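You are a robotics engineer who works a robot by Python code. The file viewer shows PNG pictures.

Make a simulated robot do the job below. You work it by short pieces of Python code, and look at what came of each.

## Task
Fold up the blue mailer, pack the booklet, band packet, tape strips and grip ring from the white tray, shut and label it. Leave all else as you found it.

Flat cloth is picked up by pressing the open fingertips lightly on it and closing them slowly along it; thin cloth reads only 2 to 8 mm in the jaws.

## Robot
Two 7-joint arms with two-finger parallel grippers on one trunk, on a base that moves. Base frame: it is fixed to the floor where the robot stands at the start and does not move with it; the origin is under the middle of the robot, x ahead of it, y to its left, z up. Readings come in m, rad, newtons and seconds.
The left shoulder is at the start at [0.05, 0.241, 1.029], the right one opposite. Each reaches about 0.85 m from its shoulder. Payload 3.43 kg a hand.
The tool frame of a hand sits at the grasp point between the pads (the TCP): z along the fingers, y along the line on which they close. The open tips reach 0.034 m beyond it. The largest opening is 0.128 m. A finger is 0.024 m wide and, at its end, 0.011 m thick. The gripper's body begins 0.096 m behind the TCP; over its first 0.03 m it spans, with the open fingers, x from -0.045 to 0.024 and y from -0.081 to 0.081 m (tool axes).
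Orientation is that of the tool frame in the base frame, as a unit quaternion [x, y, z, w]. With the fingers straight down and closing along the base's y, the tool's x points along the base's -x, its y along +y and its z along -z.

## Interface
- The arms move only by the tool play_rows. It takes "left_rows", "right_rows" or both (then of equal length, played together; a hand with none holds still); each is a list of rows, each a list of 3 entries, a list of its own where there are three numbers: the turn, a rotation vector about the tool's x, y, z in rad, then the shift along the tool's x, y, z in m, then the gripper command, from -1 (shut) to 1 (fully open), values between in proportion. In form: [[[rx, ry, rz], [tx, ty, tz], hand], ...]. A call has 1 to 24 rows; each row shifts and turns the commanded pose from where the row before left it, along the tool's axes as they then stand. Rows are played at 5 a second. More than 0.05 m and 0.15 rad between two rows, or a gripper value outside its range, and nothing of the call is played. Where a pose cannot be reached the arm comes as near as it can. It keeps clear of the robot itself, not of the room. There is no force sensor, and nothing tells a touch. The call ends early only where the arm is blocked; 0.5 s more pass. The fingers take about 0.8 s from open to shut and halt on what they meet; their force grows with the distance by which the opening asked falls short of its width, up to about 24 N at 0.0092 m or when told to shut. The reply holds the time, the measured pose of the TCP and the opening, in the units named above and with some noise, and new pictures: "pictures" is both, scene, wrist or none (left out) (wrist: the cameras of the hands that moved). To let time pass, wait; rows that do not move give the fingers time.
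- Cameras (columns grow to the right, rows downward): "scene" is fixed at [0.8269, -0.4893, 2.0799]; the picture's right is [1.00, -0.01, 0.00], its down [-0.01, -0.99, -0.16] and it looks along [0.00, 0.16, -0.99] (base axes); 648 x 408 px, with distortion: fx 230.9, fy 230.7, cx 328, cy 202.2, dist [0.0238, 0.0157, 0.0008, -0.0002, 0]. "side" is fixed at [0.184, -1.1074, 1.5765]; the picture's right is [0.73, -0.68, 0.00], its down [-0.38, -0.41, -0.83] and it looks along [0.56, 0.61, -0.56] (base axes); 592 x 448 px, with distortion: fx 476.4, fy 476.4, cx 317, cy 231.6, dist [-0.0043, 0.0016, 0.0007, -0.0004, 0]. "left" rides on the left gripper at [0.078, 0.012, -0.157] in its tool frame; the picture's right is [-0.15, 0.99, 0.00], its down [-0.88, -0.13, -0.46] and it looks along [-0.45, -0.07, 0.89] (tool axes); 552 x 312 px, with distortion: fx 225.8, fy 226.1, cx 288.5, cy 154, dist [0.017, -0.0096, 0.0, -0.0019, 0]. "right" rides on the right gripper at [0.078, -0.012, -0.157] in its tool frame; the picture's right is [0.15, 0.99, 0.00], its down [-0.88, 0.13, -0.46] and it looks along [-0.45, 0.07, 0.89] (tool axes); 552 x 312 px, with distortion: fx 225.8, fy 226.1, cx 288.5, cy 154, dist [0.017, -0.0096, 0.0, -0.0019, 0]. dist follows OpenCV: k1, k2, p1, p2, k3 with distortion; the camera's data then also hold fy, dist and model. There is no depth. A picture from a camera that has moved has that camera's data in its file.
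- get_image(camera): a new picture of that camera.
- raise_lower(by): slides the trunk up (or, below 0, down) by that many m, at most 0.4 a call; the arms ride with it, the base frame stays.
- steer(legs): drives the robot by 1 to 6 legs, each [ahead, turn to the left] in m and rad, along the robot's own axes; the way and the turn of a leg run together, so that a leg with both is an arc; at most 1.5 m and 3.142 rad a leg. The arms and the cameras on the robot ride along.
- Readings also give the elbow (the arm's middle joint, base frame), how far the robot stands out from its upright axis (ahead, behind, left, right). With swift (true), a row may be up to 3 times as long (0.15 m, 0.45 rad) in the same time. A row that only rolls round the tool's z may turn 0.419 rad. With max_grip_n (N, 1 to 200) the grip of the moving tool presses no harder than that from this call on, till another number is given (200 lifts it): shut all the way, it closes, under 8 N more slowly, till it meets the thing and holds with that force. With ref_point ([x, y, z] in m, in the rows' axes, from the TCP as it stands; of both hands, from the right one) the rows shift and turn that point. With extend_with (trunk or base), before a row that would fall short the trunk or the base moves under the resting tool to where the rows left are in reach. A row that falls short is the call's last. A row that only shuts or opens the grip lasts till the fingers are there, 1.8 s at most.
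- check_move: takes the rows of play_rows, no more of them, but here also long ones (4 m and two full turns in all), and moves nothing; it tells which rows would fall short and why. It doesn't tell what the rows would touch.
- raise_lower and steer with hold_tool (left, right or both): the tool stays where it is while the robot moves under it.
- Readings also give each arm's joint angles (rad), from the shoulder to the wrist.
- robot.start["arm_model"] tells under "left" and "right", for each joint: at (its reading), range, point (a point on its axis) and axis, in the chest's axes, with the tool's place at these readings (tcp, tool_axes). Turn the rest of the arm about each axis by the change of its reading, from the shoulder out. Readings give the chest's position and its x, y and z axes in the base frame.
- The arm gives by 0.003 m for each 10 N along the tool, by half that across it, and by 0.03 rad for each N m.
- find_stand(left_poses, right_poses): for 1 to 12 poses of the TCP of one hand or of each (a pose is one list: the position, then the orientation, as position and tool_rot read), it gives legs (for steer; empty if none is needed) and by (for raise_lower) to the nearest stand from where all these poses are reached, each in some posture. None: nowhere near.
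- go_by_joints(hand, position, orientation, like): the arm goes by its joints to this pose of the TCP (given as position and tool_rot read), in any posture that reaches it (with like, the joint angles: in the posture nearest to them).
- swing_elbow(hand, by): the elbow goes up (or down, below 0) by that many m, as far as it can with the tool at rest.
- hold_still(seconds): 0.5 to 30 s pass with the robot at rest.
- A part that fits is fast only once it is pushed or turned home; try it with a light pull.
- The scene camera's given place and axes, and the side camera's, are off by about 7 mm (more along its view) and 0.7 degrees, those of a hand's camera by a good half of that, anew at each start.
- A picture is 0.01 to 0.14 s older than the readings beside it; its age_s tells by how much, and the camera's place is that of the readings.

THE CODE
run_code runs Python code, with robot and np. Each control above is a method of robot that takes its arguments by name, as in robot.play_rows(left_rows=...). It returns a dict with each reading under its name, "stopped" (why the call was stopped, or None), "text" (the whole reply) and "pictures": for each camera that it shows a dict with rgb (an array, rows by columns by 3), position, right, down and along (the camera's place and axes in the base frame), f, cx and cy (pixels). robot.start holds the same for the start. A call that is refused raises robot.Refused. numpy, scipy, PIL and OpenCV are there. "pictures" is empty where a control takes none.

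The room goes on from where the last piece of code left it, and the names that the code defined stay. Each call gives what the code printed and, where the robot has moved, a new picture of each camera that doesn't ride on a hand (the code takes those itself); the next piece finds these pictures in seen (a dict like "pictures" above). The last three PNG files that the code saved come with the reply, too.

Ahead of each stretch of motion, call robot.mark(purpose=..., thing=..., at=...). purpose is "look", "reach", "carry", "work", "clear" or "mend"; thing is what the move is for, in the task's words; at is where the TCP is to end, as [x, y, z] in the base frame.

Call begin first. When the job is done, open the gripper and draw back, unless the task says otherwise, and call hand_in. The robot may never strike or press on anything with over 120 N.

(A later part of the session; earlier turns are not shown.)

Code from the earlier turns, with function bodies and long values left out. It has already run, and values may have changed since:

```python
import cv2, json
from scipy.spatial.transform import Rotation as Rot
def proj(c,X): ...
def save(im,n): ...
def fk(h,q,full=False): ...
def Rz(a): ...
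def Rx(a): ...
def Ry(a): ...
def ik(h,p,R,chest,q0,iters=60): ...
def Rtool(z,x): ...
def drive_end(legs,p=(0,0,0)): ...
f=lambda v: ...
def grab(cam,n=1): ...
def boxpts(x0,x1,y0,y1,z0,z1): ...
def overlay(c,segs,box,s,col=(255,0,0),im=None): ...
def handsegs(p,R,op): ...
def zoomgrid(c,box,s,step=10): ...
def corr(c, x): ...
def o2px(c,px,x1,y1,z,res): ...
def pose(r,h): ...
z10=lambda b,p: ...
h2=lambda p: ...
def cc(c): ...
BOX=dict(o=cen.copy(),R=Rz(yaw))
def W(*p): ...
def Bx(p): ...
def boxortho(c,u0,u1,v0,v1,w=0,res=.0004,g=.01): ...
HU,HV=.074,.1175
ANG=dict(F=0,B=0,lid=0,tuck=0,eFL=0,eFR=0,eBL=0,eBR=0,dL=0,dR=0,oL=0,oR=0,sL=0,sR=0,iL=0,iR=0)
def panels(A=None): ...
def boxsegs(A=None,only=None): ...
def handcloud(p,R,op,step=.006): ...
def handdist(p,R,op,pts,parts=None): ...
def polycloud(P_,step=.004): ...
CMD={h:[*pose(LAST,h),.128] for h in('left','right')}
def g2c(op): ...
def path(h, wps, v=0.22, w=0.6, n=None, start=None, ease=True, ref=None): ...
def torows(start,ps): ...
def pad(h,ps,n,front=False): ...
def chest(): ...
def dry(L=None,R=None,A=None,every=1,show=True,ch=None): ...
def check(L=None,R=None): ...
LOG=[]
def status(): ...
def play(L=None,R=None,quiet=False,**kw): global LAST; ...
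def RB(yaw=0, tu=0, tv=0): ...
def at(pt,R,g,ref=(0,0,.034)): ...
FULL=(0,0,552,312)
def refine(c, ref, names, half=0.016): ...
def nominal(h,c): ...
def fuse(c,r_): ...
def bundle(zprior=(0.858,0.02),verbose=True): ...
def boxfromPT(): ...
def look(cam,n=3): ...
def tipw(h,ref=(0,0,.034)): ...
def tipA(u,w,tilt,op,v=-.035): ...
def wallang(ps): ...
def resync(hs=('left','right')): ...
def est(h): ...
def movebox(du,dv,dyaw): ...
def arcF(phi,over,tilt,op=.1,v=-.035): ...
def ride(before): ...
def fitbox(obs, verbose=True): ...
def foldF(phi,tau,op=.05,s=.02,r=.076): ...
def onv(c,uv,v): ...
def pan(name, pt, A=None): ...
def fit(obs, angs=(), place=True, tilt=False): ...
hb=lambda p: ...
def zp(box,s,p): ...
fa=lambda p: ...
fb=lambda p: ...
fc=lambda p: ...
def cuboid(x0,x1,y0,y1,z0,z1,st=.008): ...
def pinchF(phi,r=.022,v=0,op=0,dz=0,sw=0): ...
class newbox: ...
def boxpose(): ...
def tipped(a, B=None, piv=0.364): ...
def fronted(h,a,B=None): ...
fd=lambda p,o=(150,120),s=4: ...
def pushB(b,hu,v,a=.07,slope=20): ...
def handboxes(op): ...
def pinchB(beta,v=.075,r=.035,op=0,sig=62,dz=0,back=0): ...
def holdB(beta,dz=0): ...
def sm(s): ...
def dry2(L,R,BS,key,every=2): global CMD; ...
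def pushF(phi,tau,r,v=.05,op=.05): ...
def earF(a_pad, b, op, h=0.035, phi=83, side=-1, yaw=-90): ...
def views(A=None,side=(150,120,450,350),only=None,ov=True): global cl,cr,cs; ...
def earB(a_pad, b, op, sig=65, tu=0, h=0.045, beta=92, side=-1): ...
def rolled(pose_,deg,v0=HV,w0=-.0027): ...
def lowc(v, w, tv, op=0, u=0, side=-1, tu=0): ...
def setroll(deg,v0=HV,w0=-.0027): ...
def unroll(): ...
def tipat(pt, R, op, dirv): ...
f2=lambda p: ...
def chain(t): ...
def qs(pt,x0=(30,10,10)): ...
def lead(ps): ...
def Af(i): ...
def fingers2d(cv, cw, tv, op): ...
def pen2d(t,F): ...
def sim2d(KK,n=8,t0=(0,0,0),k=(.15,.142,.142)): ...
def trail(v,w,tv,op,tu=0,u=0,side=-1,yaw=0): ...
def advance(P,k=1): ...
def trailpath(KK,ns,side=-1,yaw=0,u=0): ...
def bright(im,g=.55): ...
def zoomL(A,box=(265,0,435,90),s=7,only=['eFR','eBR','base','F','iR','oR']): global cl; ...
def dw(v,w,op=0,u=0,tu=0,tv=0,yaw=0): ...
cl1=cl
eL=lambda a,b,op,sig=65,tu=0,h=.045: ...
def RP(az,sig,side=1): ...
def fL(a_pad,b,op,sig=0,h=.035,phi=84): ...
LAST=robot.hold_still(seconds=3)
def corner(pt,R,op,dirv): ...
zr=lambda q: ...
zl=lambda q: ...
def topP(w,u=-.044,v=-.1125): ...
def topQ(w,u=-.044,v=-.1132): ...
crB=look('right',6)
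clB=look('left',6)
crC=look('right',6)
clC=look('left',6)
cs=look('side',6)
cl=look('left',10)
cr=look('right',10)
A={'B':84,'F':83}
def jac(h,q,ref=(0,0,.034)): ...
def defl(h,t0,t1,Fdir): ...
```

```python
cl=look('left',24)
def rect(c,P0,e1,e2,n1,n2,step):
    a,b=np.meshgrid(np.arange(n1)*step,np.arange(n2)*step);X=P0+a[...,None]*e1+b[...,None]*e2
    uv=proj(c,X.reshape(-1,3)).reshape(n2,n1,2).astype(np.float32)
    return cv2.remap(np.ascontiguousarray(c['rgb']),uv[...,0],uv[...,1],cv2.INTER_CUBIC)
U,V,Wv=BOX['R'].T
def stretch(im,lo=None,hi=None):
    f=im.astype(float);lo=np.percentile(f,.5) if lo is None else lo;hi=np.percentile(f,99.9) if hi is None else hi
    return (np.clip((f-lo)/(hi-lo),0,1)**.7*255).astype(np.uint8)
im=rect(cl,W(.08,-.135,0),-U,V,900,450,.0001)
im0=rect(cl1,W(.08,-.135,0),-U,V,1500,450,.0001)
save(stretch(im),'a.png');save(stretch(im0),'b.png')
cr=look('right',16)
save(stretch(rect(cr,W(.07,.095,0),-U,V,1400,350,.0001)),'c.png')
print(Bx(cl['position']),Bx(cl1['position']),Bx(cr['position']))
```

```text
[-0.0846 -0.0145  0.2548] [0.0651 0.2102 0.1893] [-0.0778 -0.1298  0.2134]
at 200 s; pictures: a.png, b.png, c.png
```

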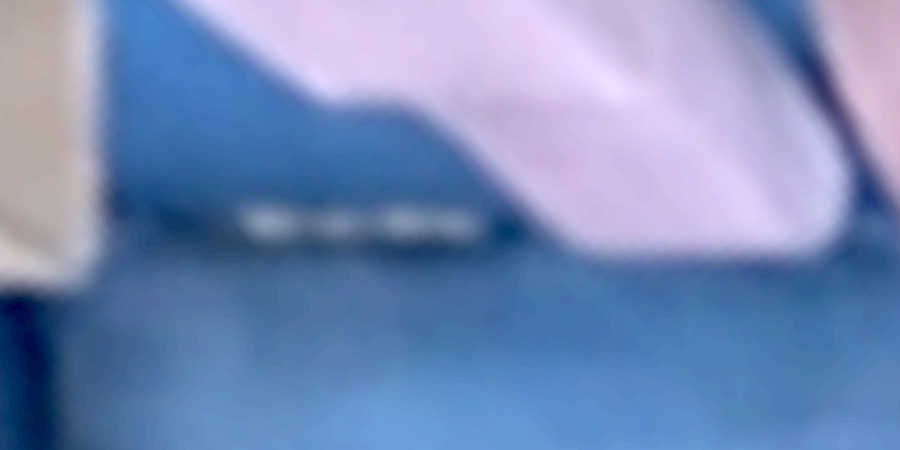

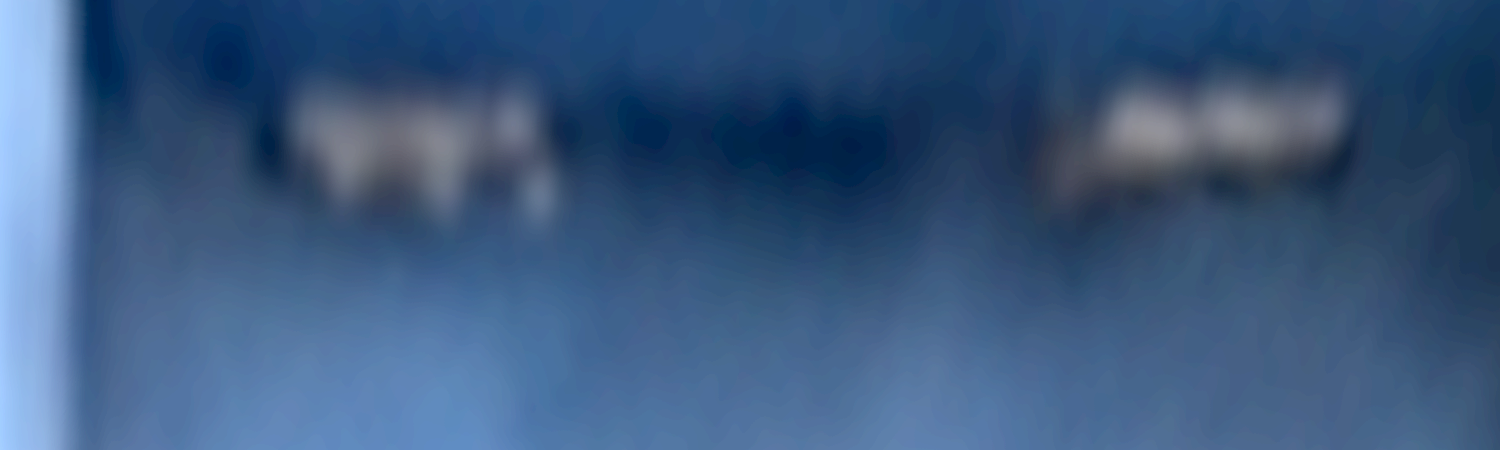

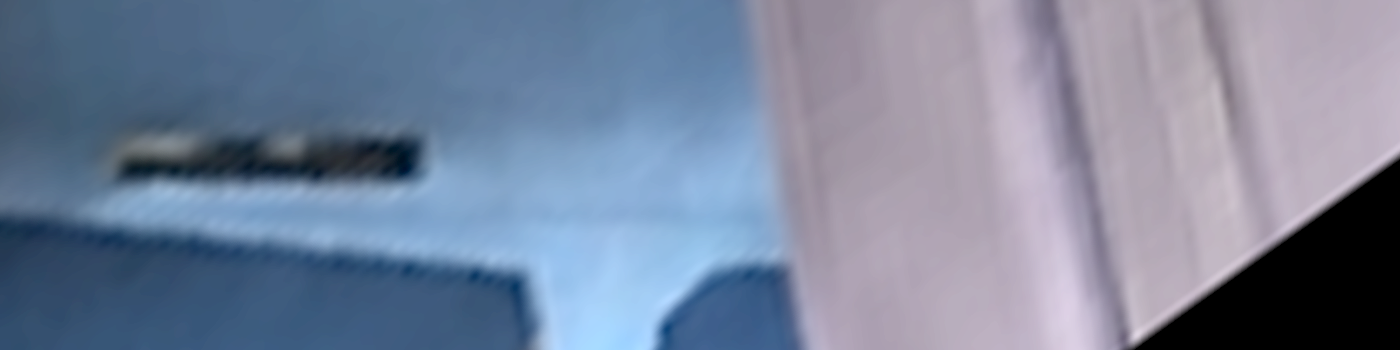

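```python
def state(tag=''):
    global crN,clN
    crN=look('right',8);clN=look('left',8);print(tag,'tip',tipw('left',(-.012,0,.034)),'open',LAST['right_opening'])
def cmp(a,b):
    save(np.hstack([bright(overlay(c,[],(280,25,345,105),9),.55) for c in(a[0],b[0])]),'a.png')
    save(np.vstack([bright(overlay(c,[],(195,120,345,195),8),.55) for c in(a[1],b[1])]),'b.png')
play(R=[CMD['right']]*8,max_grip_n=1);state()
cmp((crC,clC),(crN,clN))
```

```text
t 201.6
  left uvw [-52.3215 -93.1945 107.9   ] err(box,mm) [-0.7 -0.5 13.2] rot [-0.021 -0.018  0.   ] open 0.0
  right uvw [   0.4458 -115.3779   59.1   ] err(box,mm) [ 0.4 -0.8 -0.9] rot [ 0.009  0.003 -0.001] open 0.0086
 tip [ -44.2362 -114.3225   79.8245] open 0.0086
at 202 s; pictures: scene, side, a.png, b.png
```

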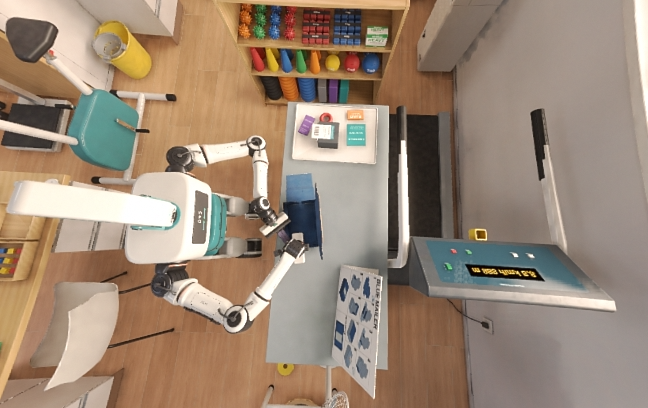

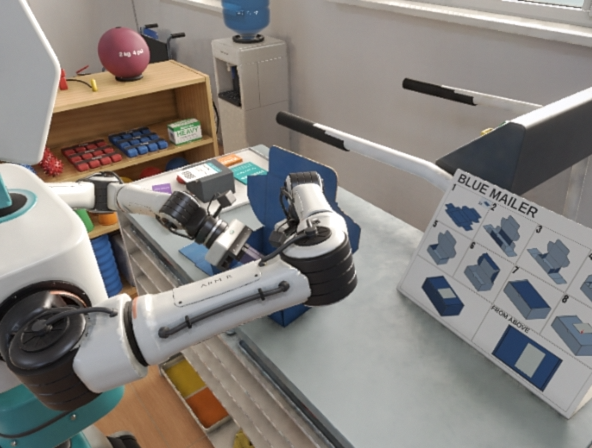

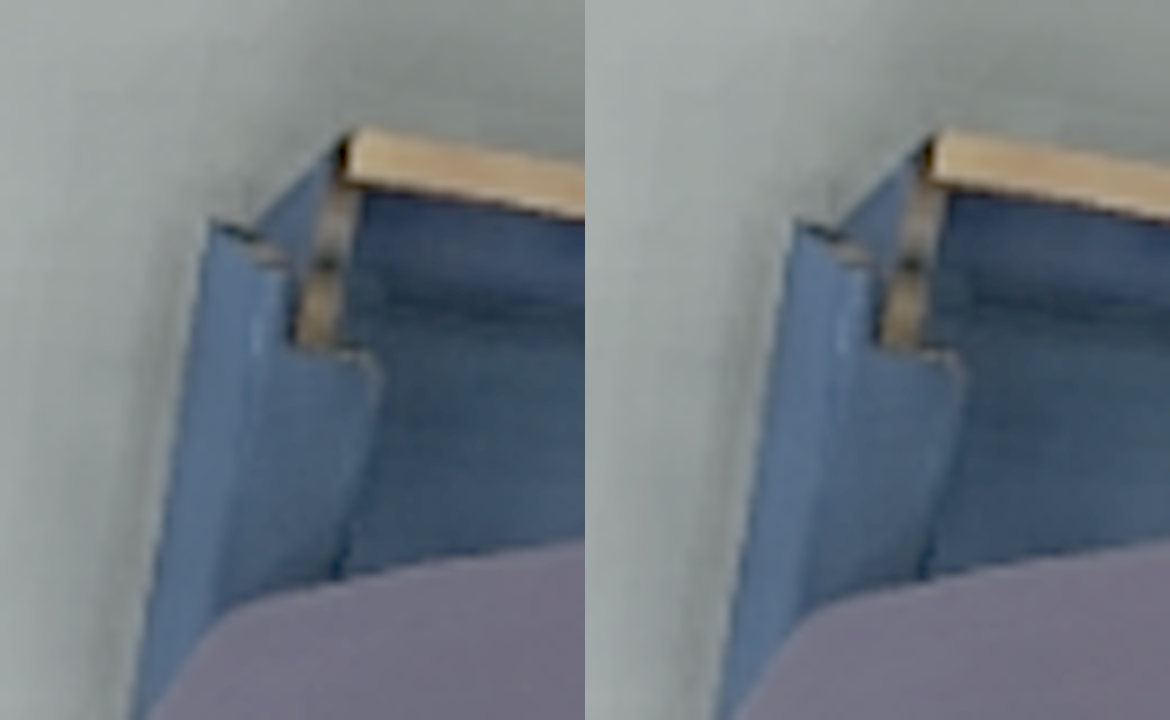

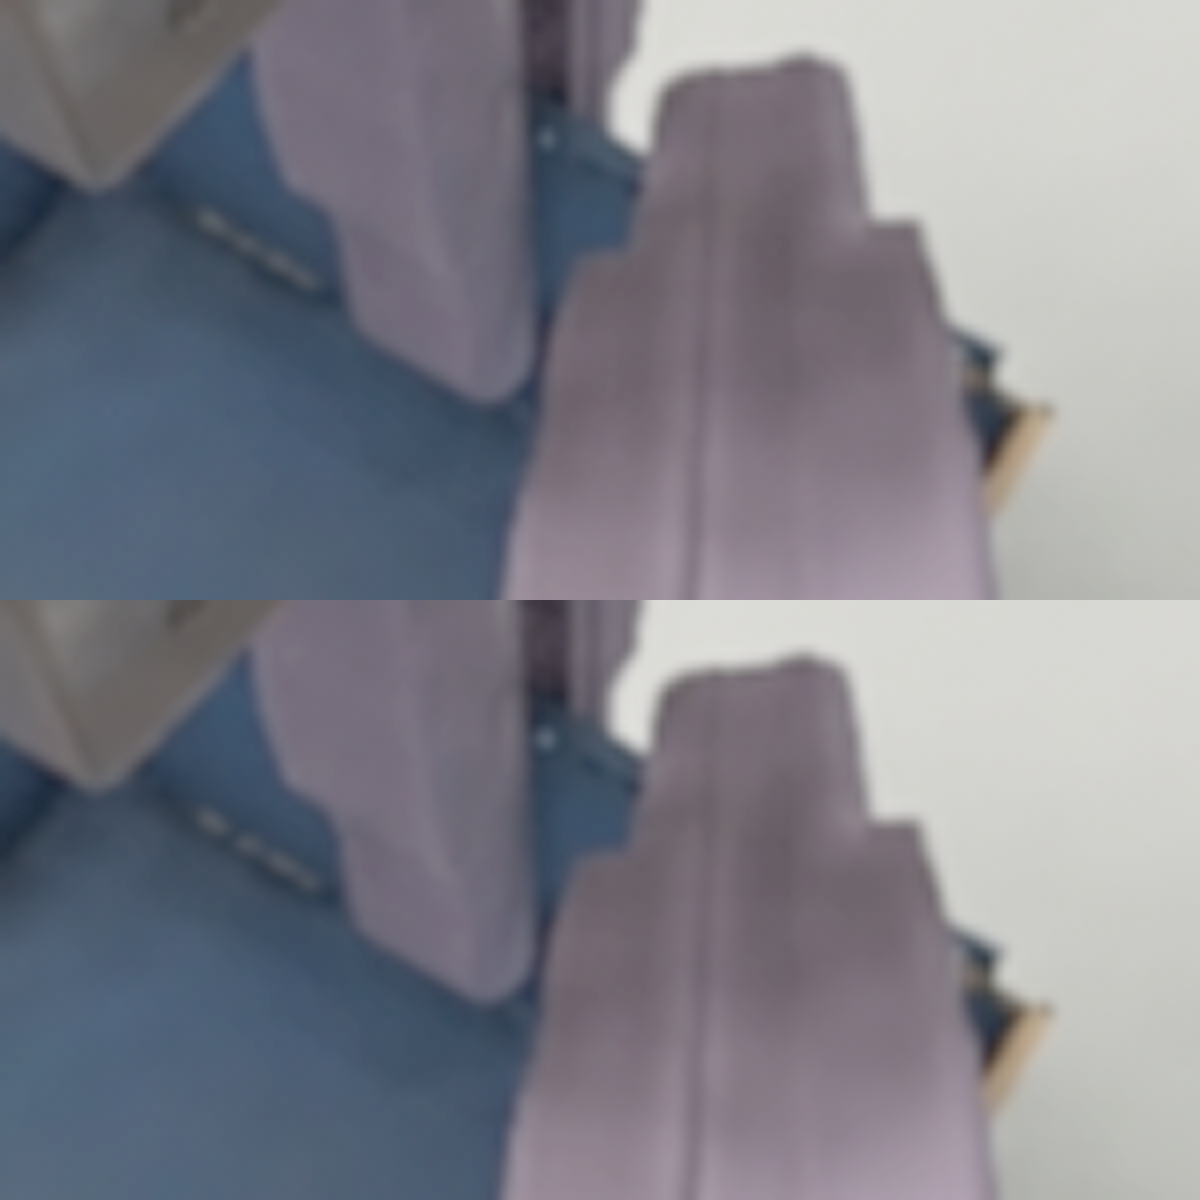

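```python
p=CMD['right'];prev=(crN,clN)
play(R=[[p[0],p[1],.0125]]*6,max_grip_n=13);state()
cmp(prev,(crN,clN))
```

```text
t 203.0
  left uvw [-52.4212 -93.1858 107.6   ] err(box,mm) [-0.8 -0.5 12.9] rot [-0.019 -0.016  0.   ] open 0.0
  right uvw [   0.3761 -116.1749   59.5   ] err(box,mm) [ 0.4 -1.6 -0.5] rot [-0.001  0.001 -0.001] open 0.0128
 tip [ -44.3986 -114.2736   79.4763] open 0.0128
at 203 s; pictures: scene, side, a.png, b.png
```

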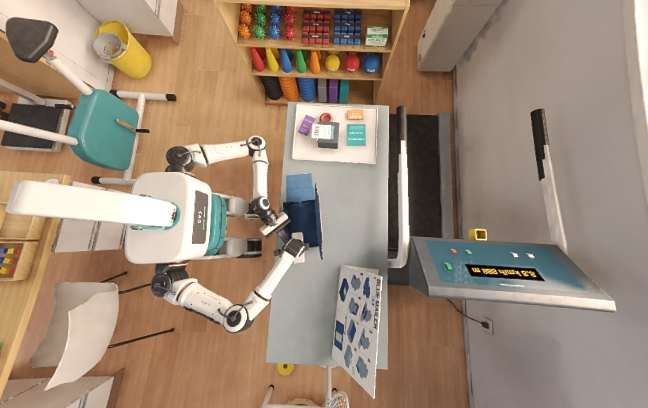

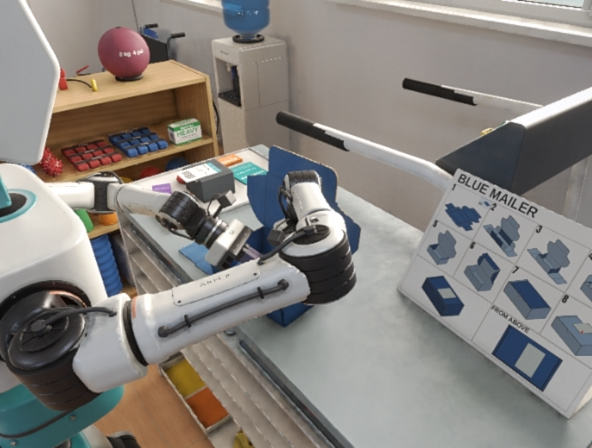

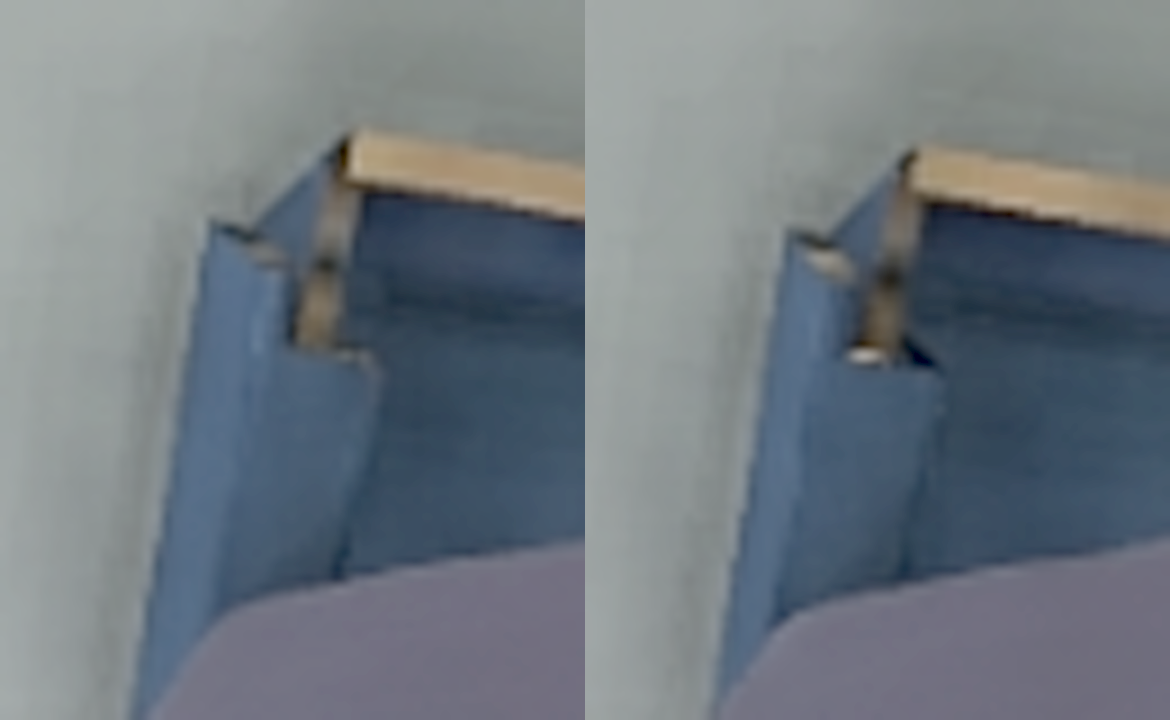

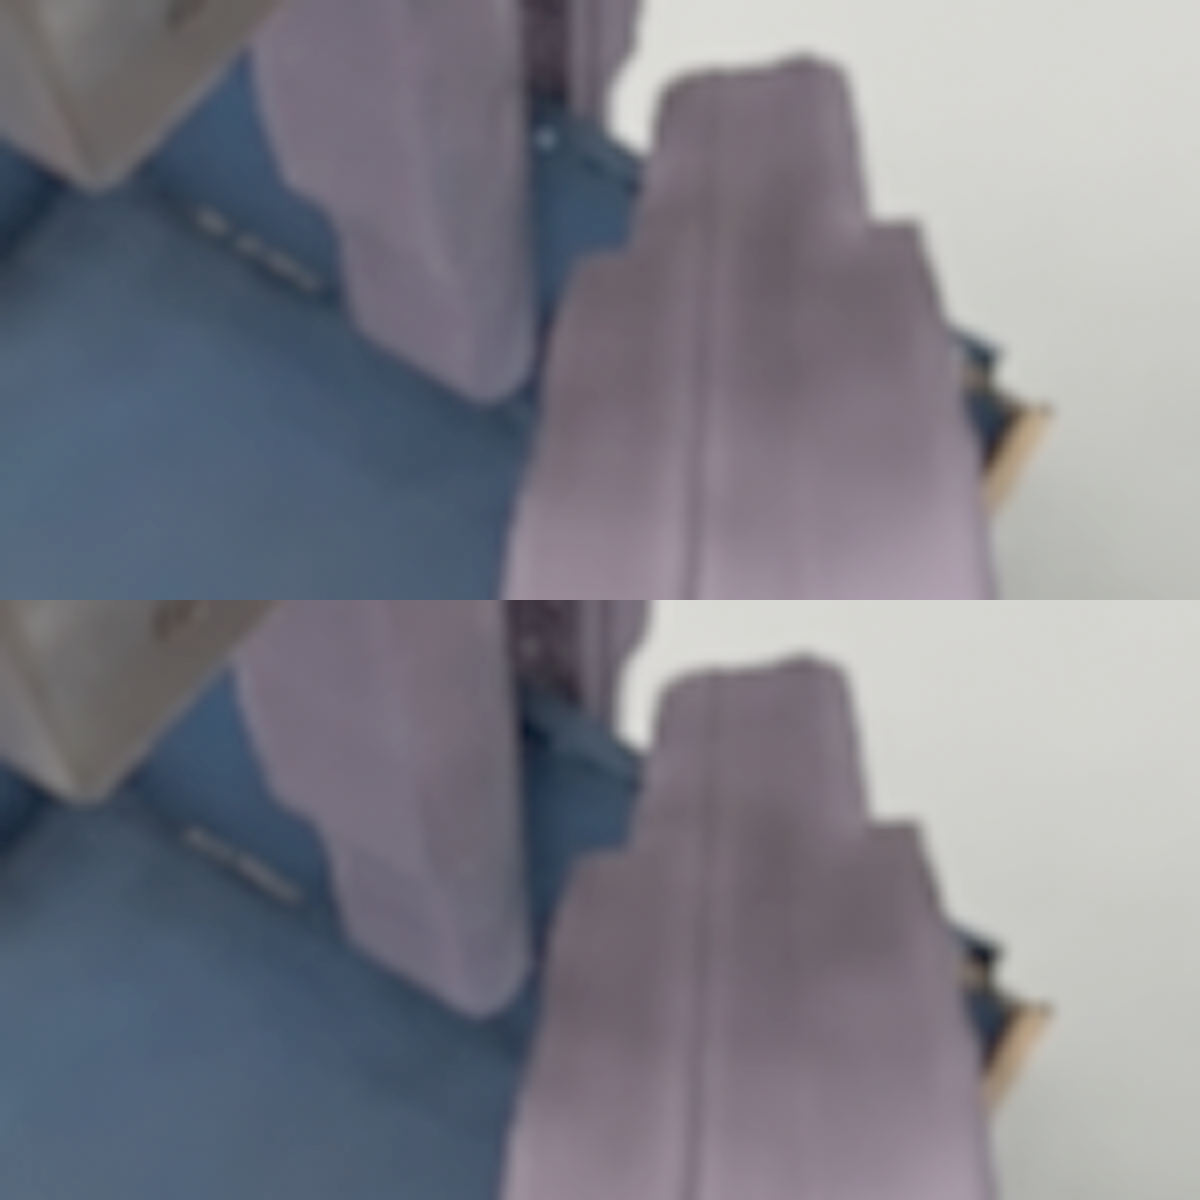

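```python
cl2=look('left',24)
ims=[rect(c,W(.08,-.130,0),-U,V,900,350,.0001) for c in(cl,cl2)]
save(stretch(np.vstack(ims),15,110),'a.png')
for im in ims:
    print(np.round(im[100:260:8,270:450].mean(1)).astype(int).T)
    print(np.round(im[100:260:8,130:200].mean(1)).astype(int).T)
```

```text
[[18 17 17 16 16 15 16 20 26 29 26 20 15 14 16 18 19 20 20 20]
 [29 28 28 27 26 25 25 27 31 34 31 25 21 21 23 26 27 28 29 29]
 [45 44 43 42 40 38 37 38 41 42 39 33 29 30 33 36 39 41 42 42]]
[[16 16 15 15 13 13 12 12 11 11 12 13 14 15 16 18 20 21 21 21]
 [27 27 26 24 23 22 21 19 18 18 19 20 21 22 24 26 27 28 29 29]
 [44 42 41 39 37 35 34 31 30 29 29 30 31 32 35 37 39 41 41 42]]
[[24 20 18 18 17 17 16 16 16 15 15 18 23 29 29 24 18 15 16 18]
 [32 30 29 29 29 28 28 27 26 25 25 26 30 34 34 29 24 22 24 26]
 [49 47 47 46 45 45 44 43 42 40 38 38 41 43 43 37 32 31 34 37]]
[[19 19 18 18 17 16 16 15 14 13 12 12 12 13 14 15 15 16 17 19]
 [32 31 30 29 28 27 26 25 23 22 21 20 20 20 21 22 22 23 25 27]
 [50 49 48 46 45 44 42 40 38 36 35 33 32 31 32 32 33 35 36 39]]
at 203 s; pictures: a.png
```

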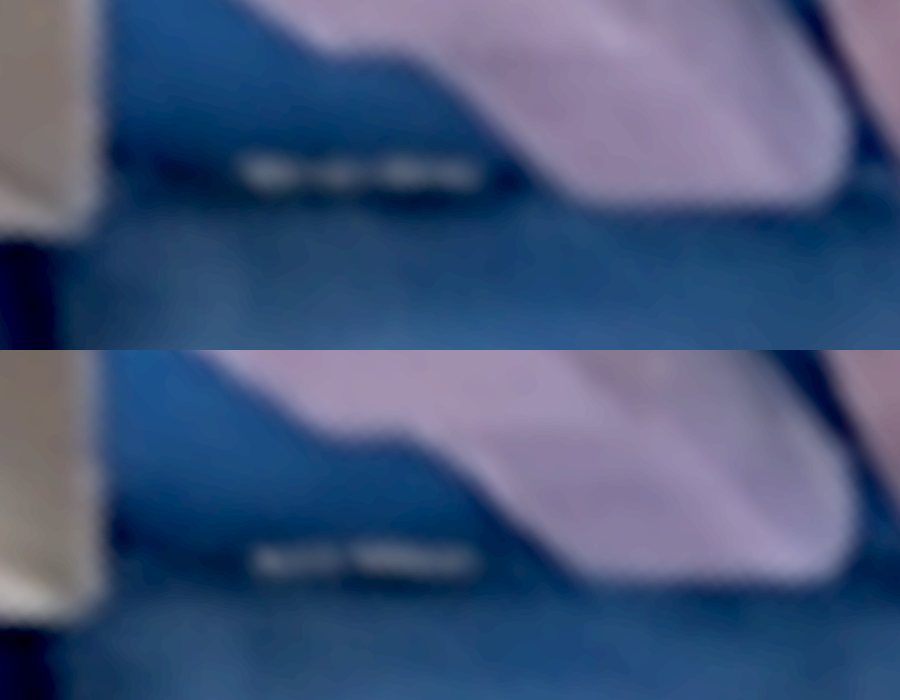

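```python
prev=(crN,clN)
play(L=[topQ(w) for w in(.0645,.063,.0615,.060,.060,.060)]);state()
cmp(prev,(crN,clN))
```

```text
t 204.3
  left uvw [-52.0488 -93.5195 106.3   ] err(box,mm) [-0.4 -0.8 17.6] rot [-0.028 -0.023  0.001] open 0.0
  right uvw [   0.2678 -116.2658   59.6   ] err(box,mm) [ 0.3 -1.7 -0.4] rot [-0.001  0.001 -0.001] open 0.0131
 tip [ -43.8427 -114.853    78.4155] open 0.0131
at 204 s; pictures: scene, side, a.png, b.png
```

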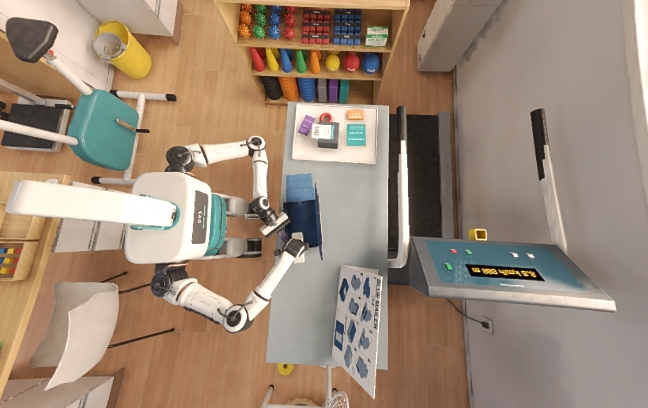

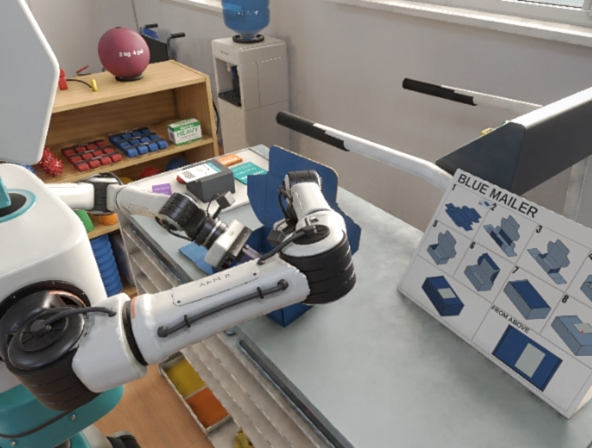

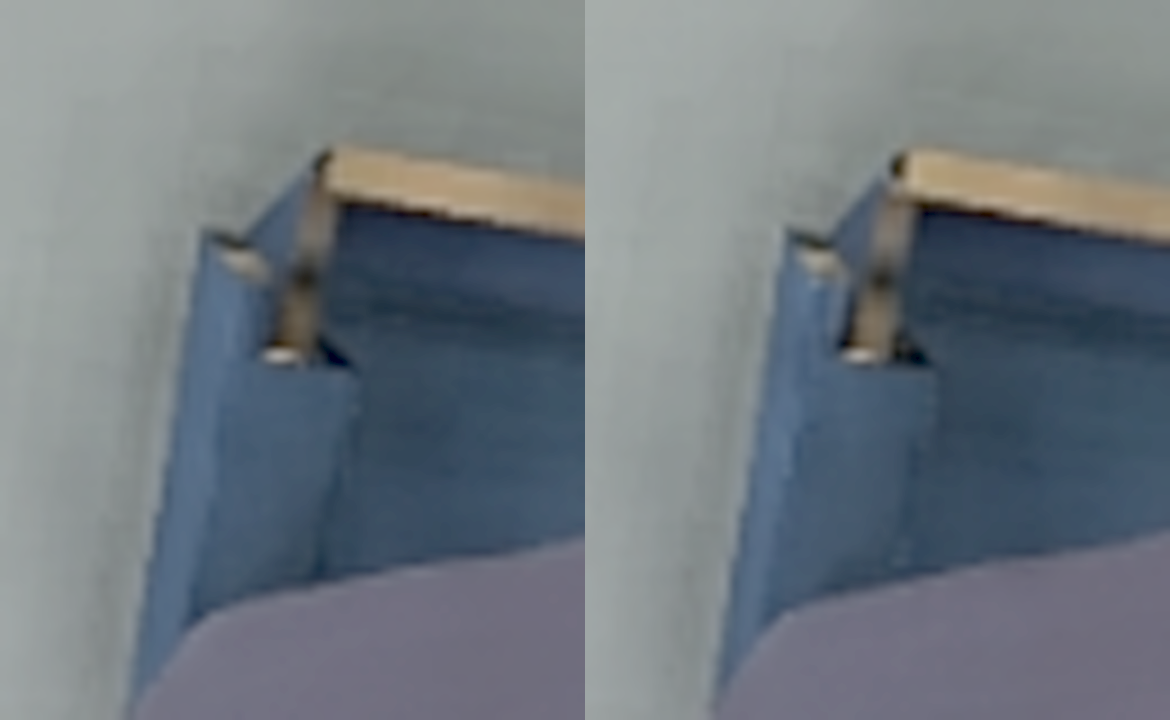

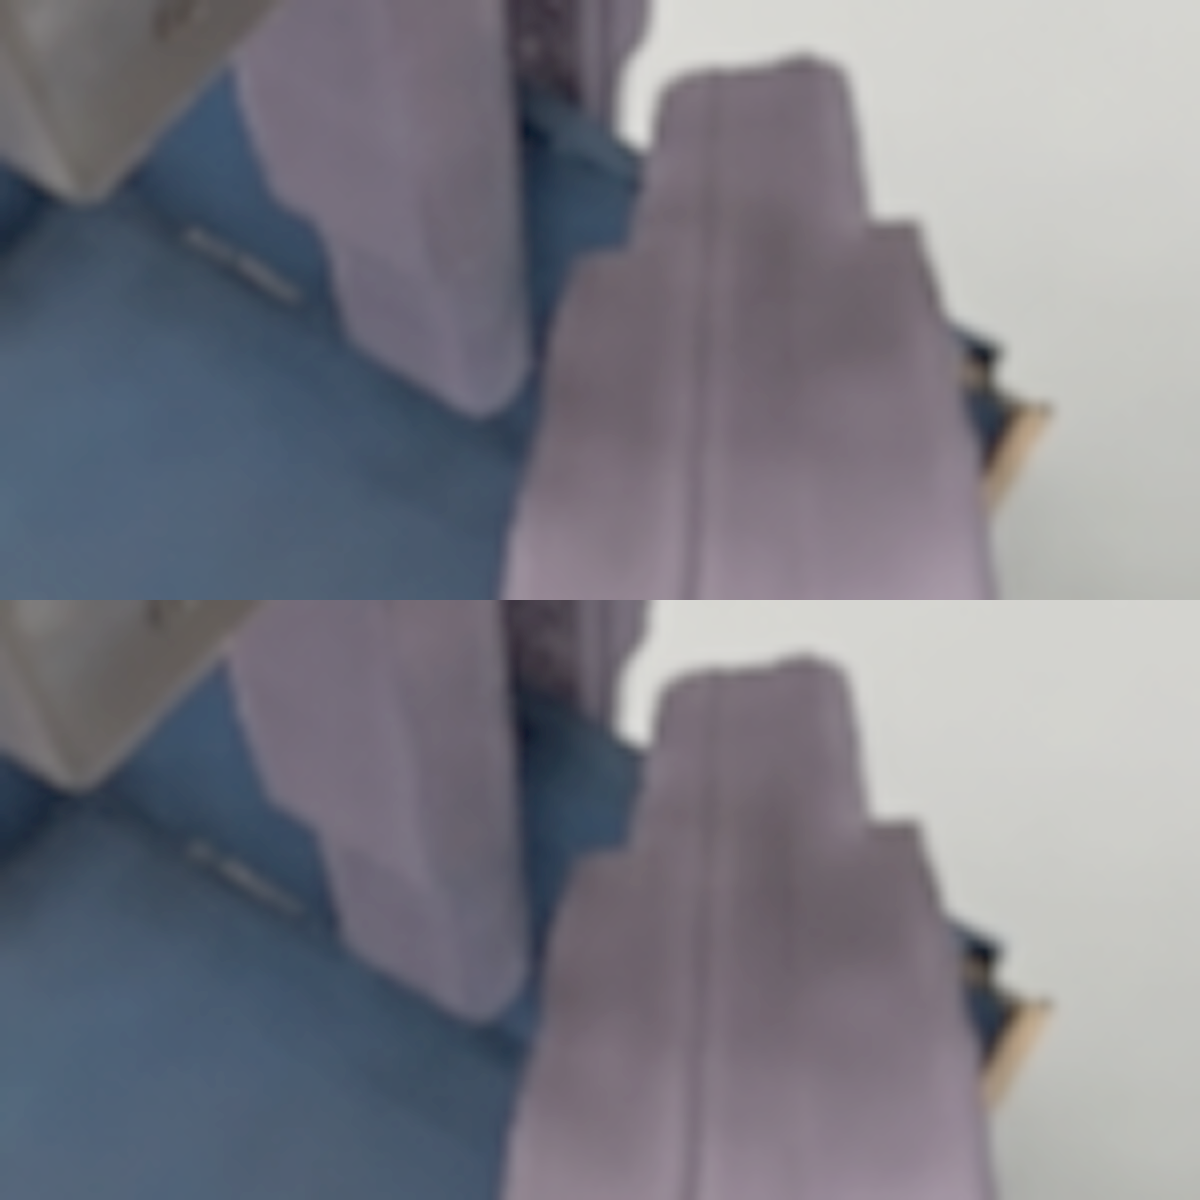

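```python
prev=(crN,clN)
play(L=[topQ(w) for w in(.0585,.057,.057,.057,.057)]);state('deeper')
mid=(crN,clN);p=CMD['right']
play(R=[[p[0],p[1],0]]*7,max_grip_n=13);state('squeezed')
save(np.hstack([bright(overlay(c,[],(290,25,345,105),8),.55) for c in(prev[0],mid[0],crN)]),'a.png')
save(stretch(np.vstack([rect(c,W(.08,-.130,0),-U,V,900,350,.0001) for c in(cl2,prev[1],mid[1],clN)]),15,110),'b.png')
```

```text
t 205.4
  left uvw [-52.1223 -93.2119 105.9   ] err(box,mm) [-0.5 -0.5 20.2] rot [-0.035 -0.03   0.   ] open 0.0
  right uvw [   0.0686 -116.2483   59.7   ] err(box,mm) [ 0.1 -1.6 -0.3] rot [-0.001 -0.001 -0.001] open 0.0131
deeper tip [ -43.7581 -114.7592   78.2277] open 0.0131
t 207.4
  left uvw [-52.1908 -91.7002 105.8   ] err(box,mm) [-0.6  1.  20.1] rot [-0.032 -0.029 -0.001] open 0.0
  right uvw [  -0.0871 -115.7328   61.3   ] err(box,mm) [-0.1 -1.1  1.3] rot [ 0.013 -0.001  0.001] open 0.01
squeezed tip [ -43.8605 -113.1735   78.06  ] open 0.01
at 207 s; pictures: scene, side, a.png, b.png
```

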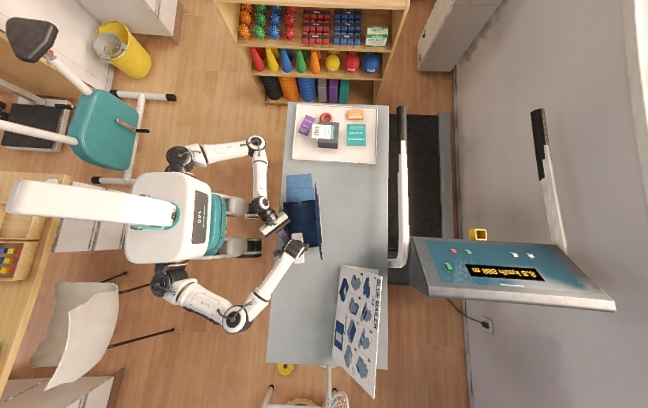

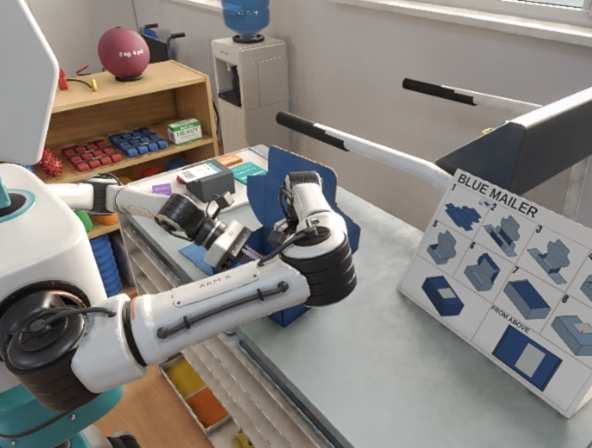

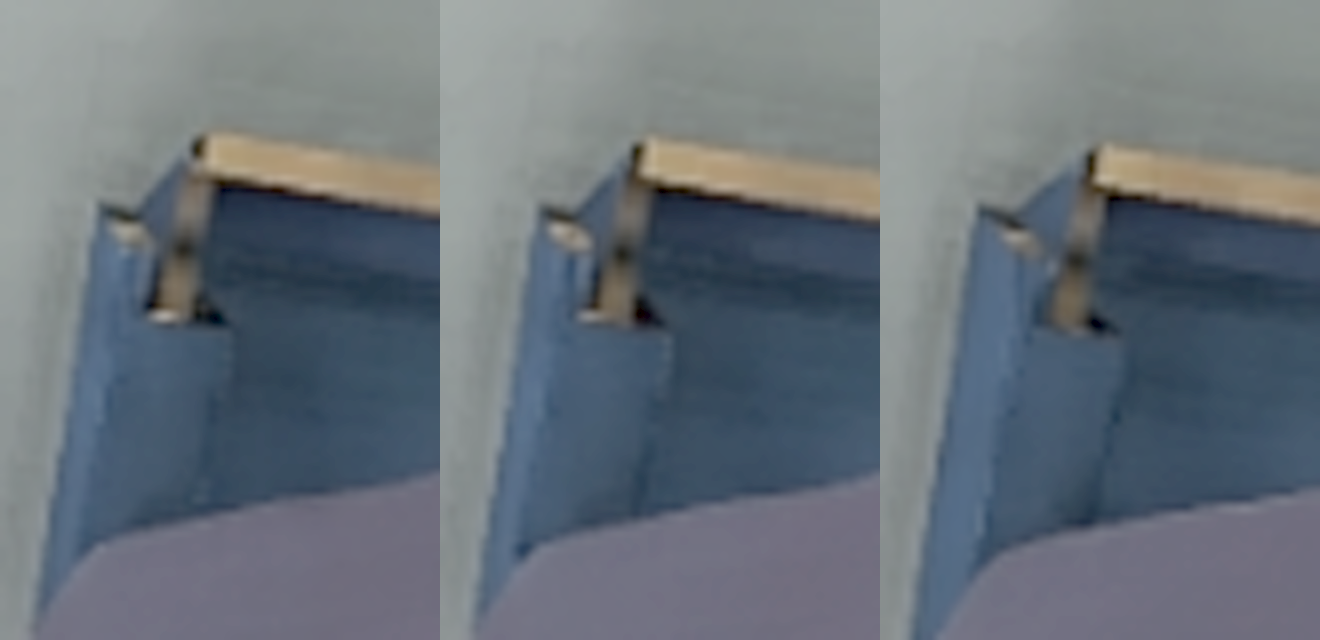

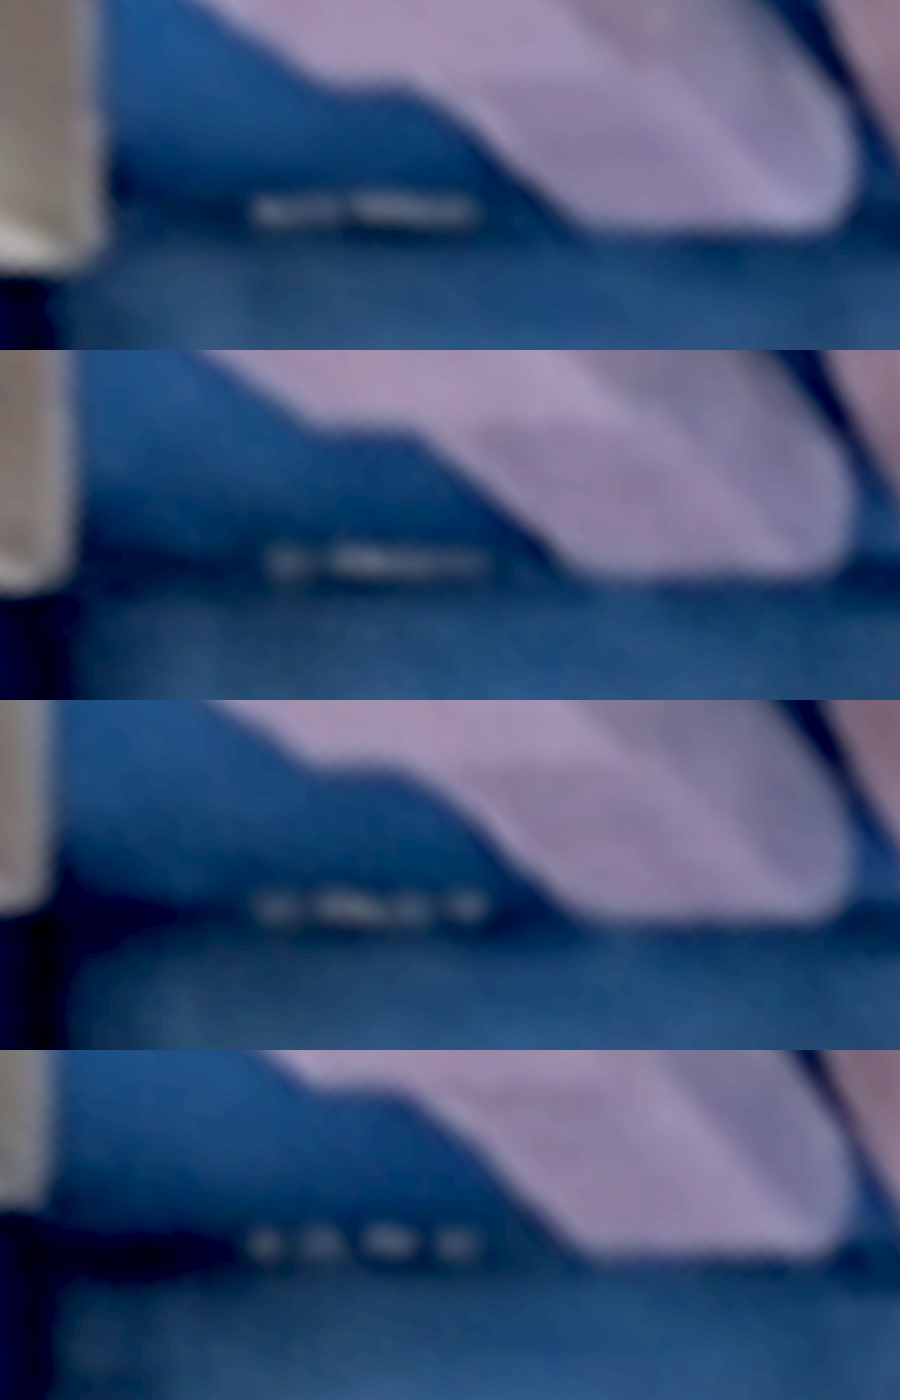

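```python
LAST=robot.hold_still(seconds=2)
robot.mark(purpose='work',thing='blue mailer, check that the right wall tabs hold',at=list(topQ(.088)[0]))
p=CMD['right'];prev=(crN,clN)
play(R=[[p[0],p[1],.017]]*3,L=[CMD['left']]*3+[topQ(w) for w in(.061,.066,.071,.076,.081,.086,.088)]);state('lifted')
save(np.hstack([bright(overlay(c,[],(270,20,370,170),6),.55) for c in(prev[0],crN)]),'a.png')
save(stretch(np.vstack([rect(c,W(.08,-.130,0),-U,V,900,350,.0001) for c in(cl2,prev[1],clN)]),15,110),'b.png')
```

```text
t 212.1
  left uvw [-52.4037 -92.9866 117.9   ] err(box,mm) [-0.8 -0.3  1.2] rot [0.003 0.001 0.003] open 0.0
  right uvw [   1.2167 -115.7465   58.7   ] err(box,mm) [ 1.2 -1.1 -1.3] rot [-0.003 -0.001  0.001] open 0.0169
lifted tip [ -44.7412 -113.373    89.1654] open 0.0169
at 212 s; pictures: scene, side, a.png, b.png
```

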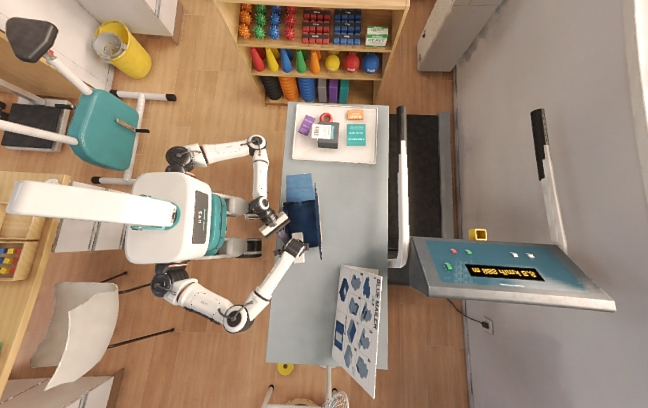

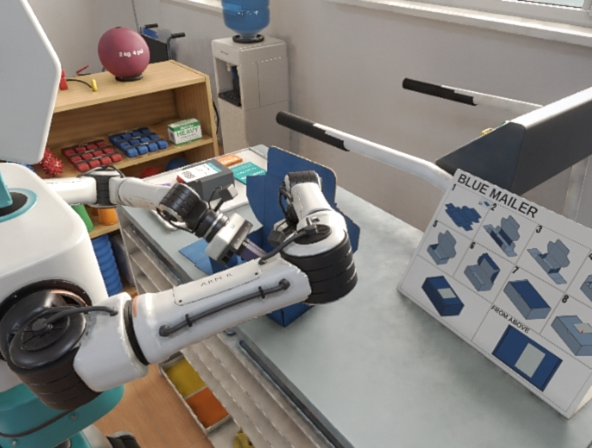

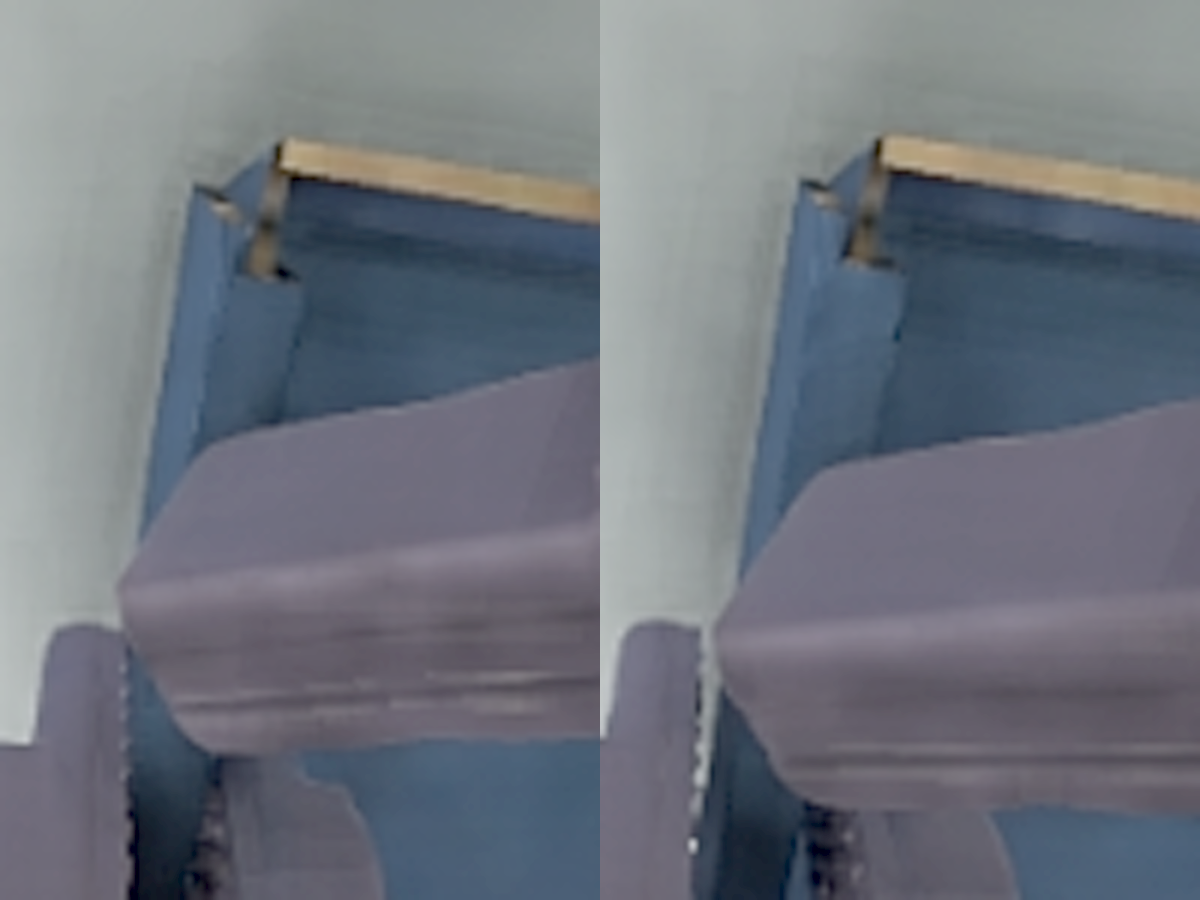

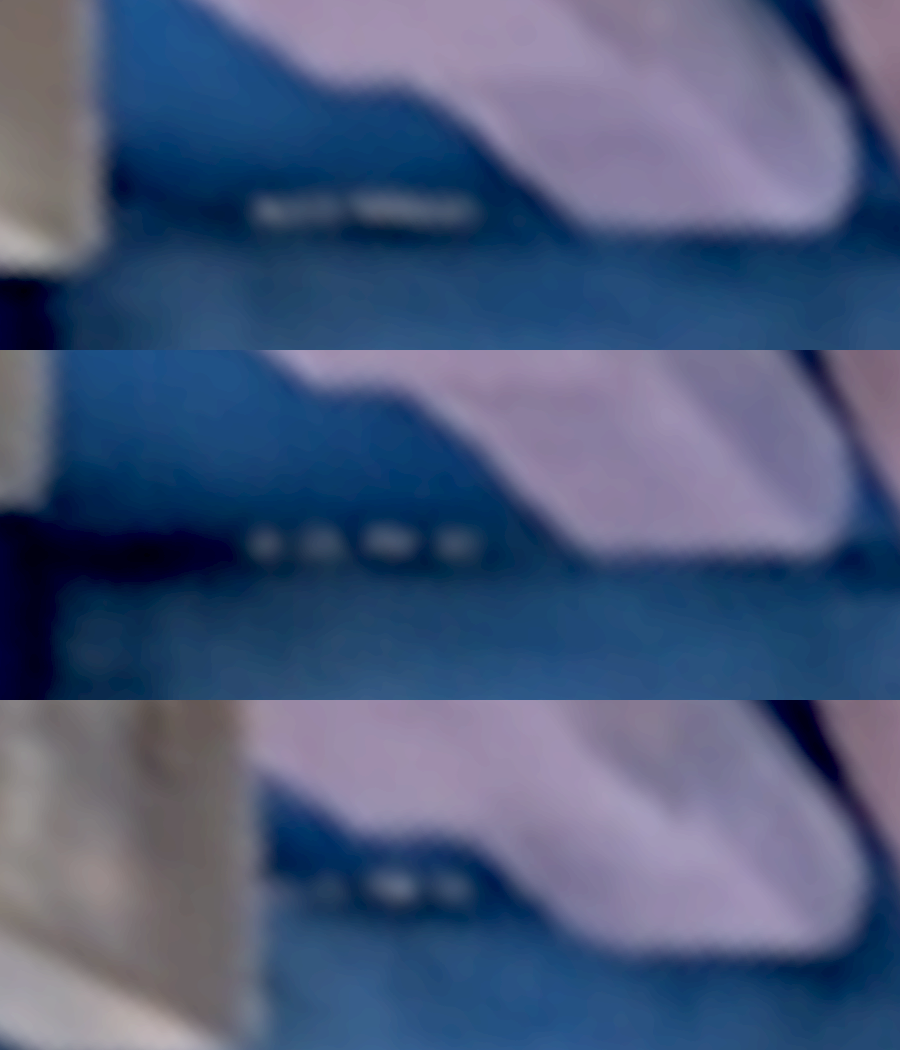

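```python
ANG.update(F=85,B=85)
hold=dw(-.1150,.027,0,u=.001,tv=-1)
La_=RB(90,14,-62)
L1=path('left',[at((-.04,-.06,.118),RP(24,57),0),at((-.02,.12,.125),RP(18,60),0),at((0,.27,.085),La_,0),at((.004,.302,.045),La_,0),tipat((.005,.303,.0015),La_,0,(0,0,-1))],v=.17)
n=len(L1);ss=[0]*(n-7)+[sm(x) for x in np.arange(1,8)/7]
RR=[rolled(hold,6.5*s,v0=-HV) for s in ss]
def Af(i): setroll(6.5*ss[i],v0=-HV);return {}
print(n);dry(L=L1,R=RR,A=Af);unroll()
print(check(L=L1,R=RR))
```

```text
18
 0 | l ik 0/0.00 mg0.49(j4) z96 card276  | r ik 0/0.00 mg0.55(j6) z29 card207 iR:-4 sR:-4 oR:-3 | hh 15
 1 | l ik 0/0.00 mg0.46(j4) z104 card288  | r ik 0/0.00 mg0.53(j6) z29 card207 iR:-4 sR:-4 oR:-3 | hh 18
 2 | l ik 0/0.00 mg0.43(j4) z109 card294  | r ik 0/0.00 mg0.53(j6) z29 card207 iR:-4 sR:-4 oR:-3 | hh 16
 3 | l ik 0/0.00 mg0.41(j4) z111 card279  | r ik 0/0.00 mg0.53(j6) z29 card207 iR:-4 sR:-4 oR:-3 | hh 19
 4 | l ik 0/0.00 mg0.39(j4) z113 card261  | r ik 0/0.00 mg0.53(j6) z29 card207 iR:-4 sR:-4 oR:-3 | hh 28
 5 | l ik 0/0.00 mg0.39(j4) z114 card240  | r ik 0/0.00 mg0.53(j6) z29 card207 iR:-4 sR:-4 oR:-3 | hh 45
 6 | l ik 0/0.00 mg0.39(j4) z116 card219  | r ik 0/0.00 mg0.53(j6) z29 card207 iR:-4 sR:-4 oR:-3 | hh 72
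 7 | l ik 0/0.00 mg0.42(j4) z116 card197  | r ik 0/0.00 mg0.53(j6) z29 card207 iR:-4 sR:-4 oR:-3 | hh 104
 8 | l ik 0/0.00 mg0.46(j4) z117 card176  | r ik 0/0.00 mg0.53(j6) z29 card207 iR:-4 sR:-4 oR:-3 | hh 137
 9 | l ik 0/0.00 mg0.51(j4) z116 card157  | r ik 0/0.00 mg0.53(j6) z29 card207 iR:-4 sR:-4 oR:-3 | hh 169
10 | l ik 0/0.00 mg0.57(j4) z111 card137  | r ik 0/0.00 mg0.53(j6) z29 card207 iR:-4 sR:-4 oR:-3 | hh 203
11 | l ik 0/0.00 mg0.65(j4) z103 card121  | r ik 0/0.00 mg0.53(j6) z29 card207 iR:-4 sR:-4 oR:-3 | hh 237
12 | l ik 0/0.00 mg0.73(j4) z93 card106  | r ik 0/0.00 mg0.53(j6) z29 card206 iR:-4 sR:-4 oR:-3 | hh 269
13 | l ik 0/0.00 mg0.81(j4) z82 card85  | r ik 0/0.00 mg0.54(j6) z29 card206 iR:-4 sR:-4 oR:-3 | hh 299
14 | l ik 0/0.00 mg0.88(j4) z70 card66  | r ik 0/0.00 mg0.55(j6) z29 card206 iR:-4 sR:-4 oR:-3 | hh 326
15 | l ik 0/0.00 mg0.96(j4) z49 card47  | r ik 0/0.00 mg0.56(j6) z29 card205 iR:-4 sR:-4 oR:-3 | hh 353
16 | l ik 0/0.00 mg0.97(j6) z28 card32  | r ik 0/0.00 mg0.56(j6) z29 card205 iR:-4 sR:-4 oR:-3 | hh 366
17 | l ik 0/0.00 mg0.98(j6) z4 card12  | r ik 0/0.00 mg0.57(j6) z29 card205 iR:-4 sR:-4 oR:-3 | hh 374
every row is in reach
at 212 s; pictures: scene, side
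```

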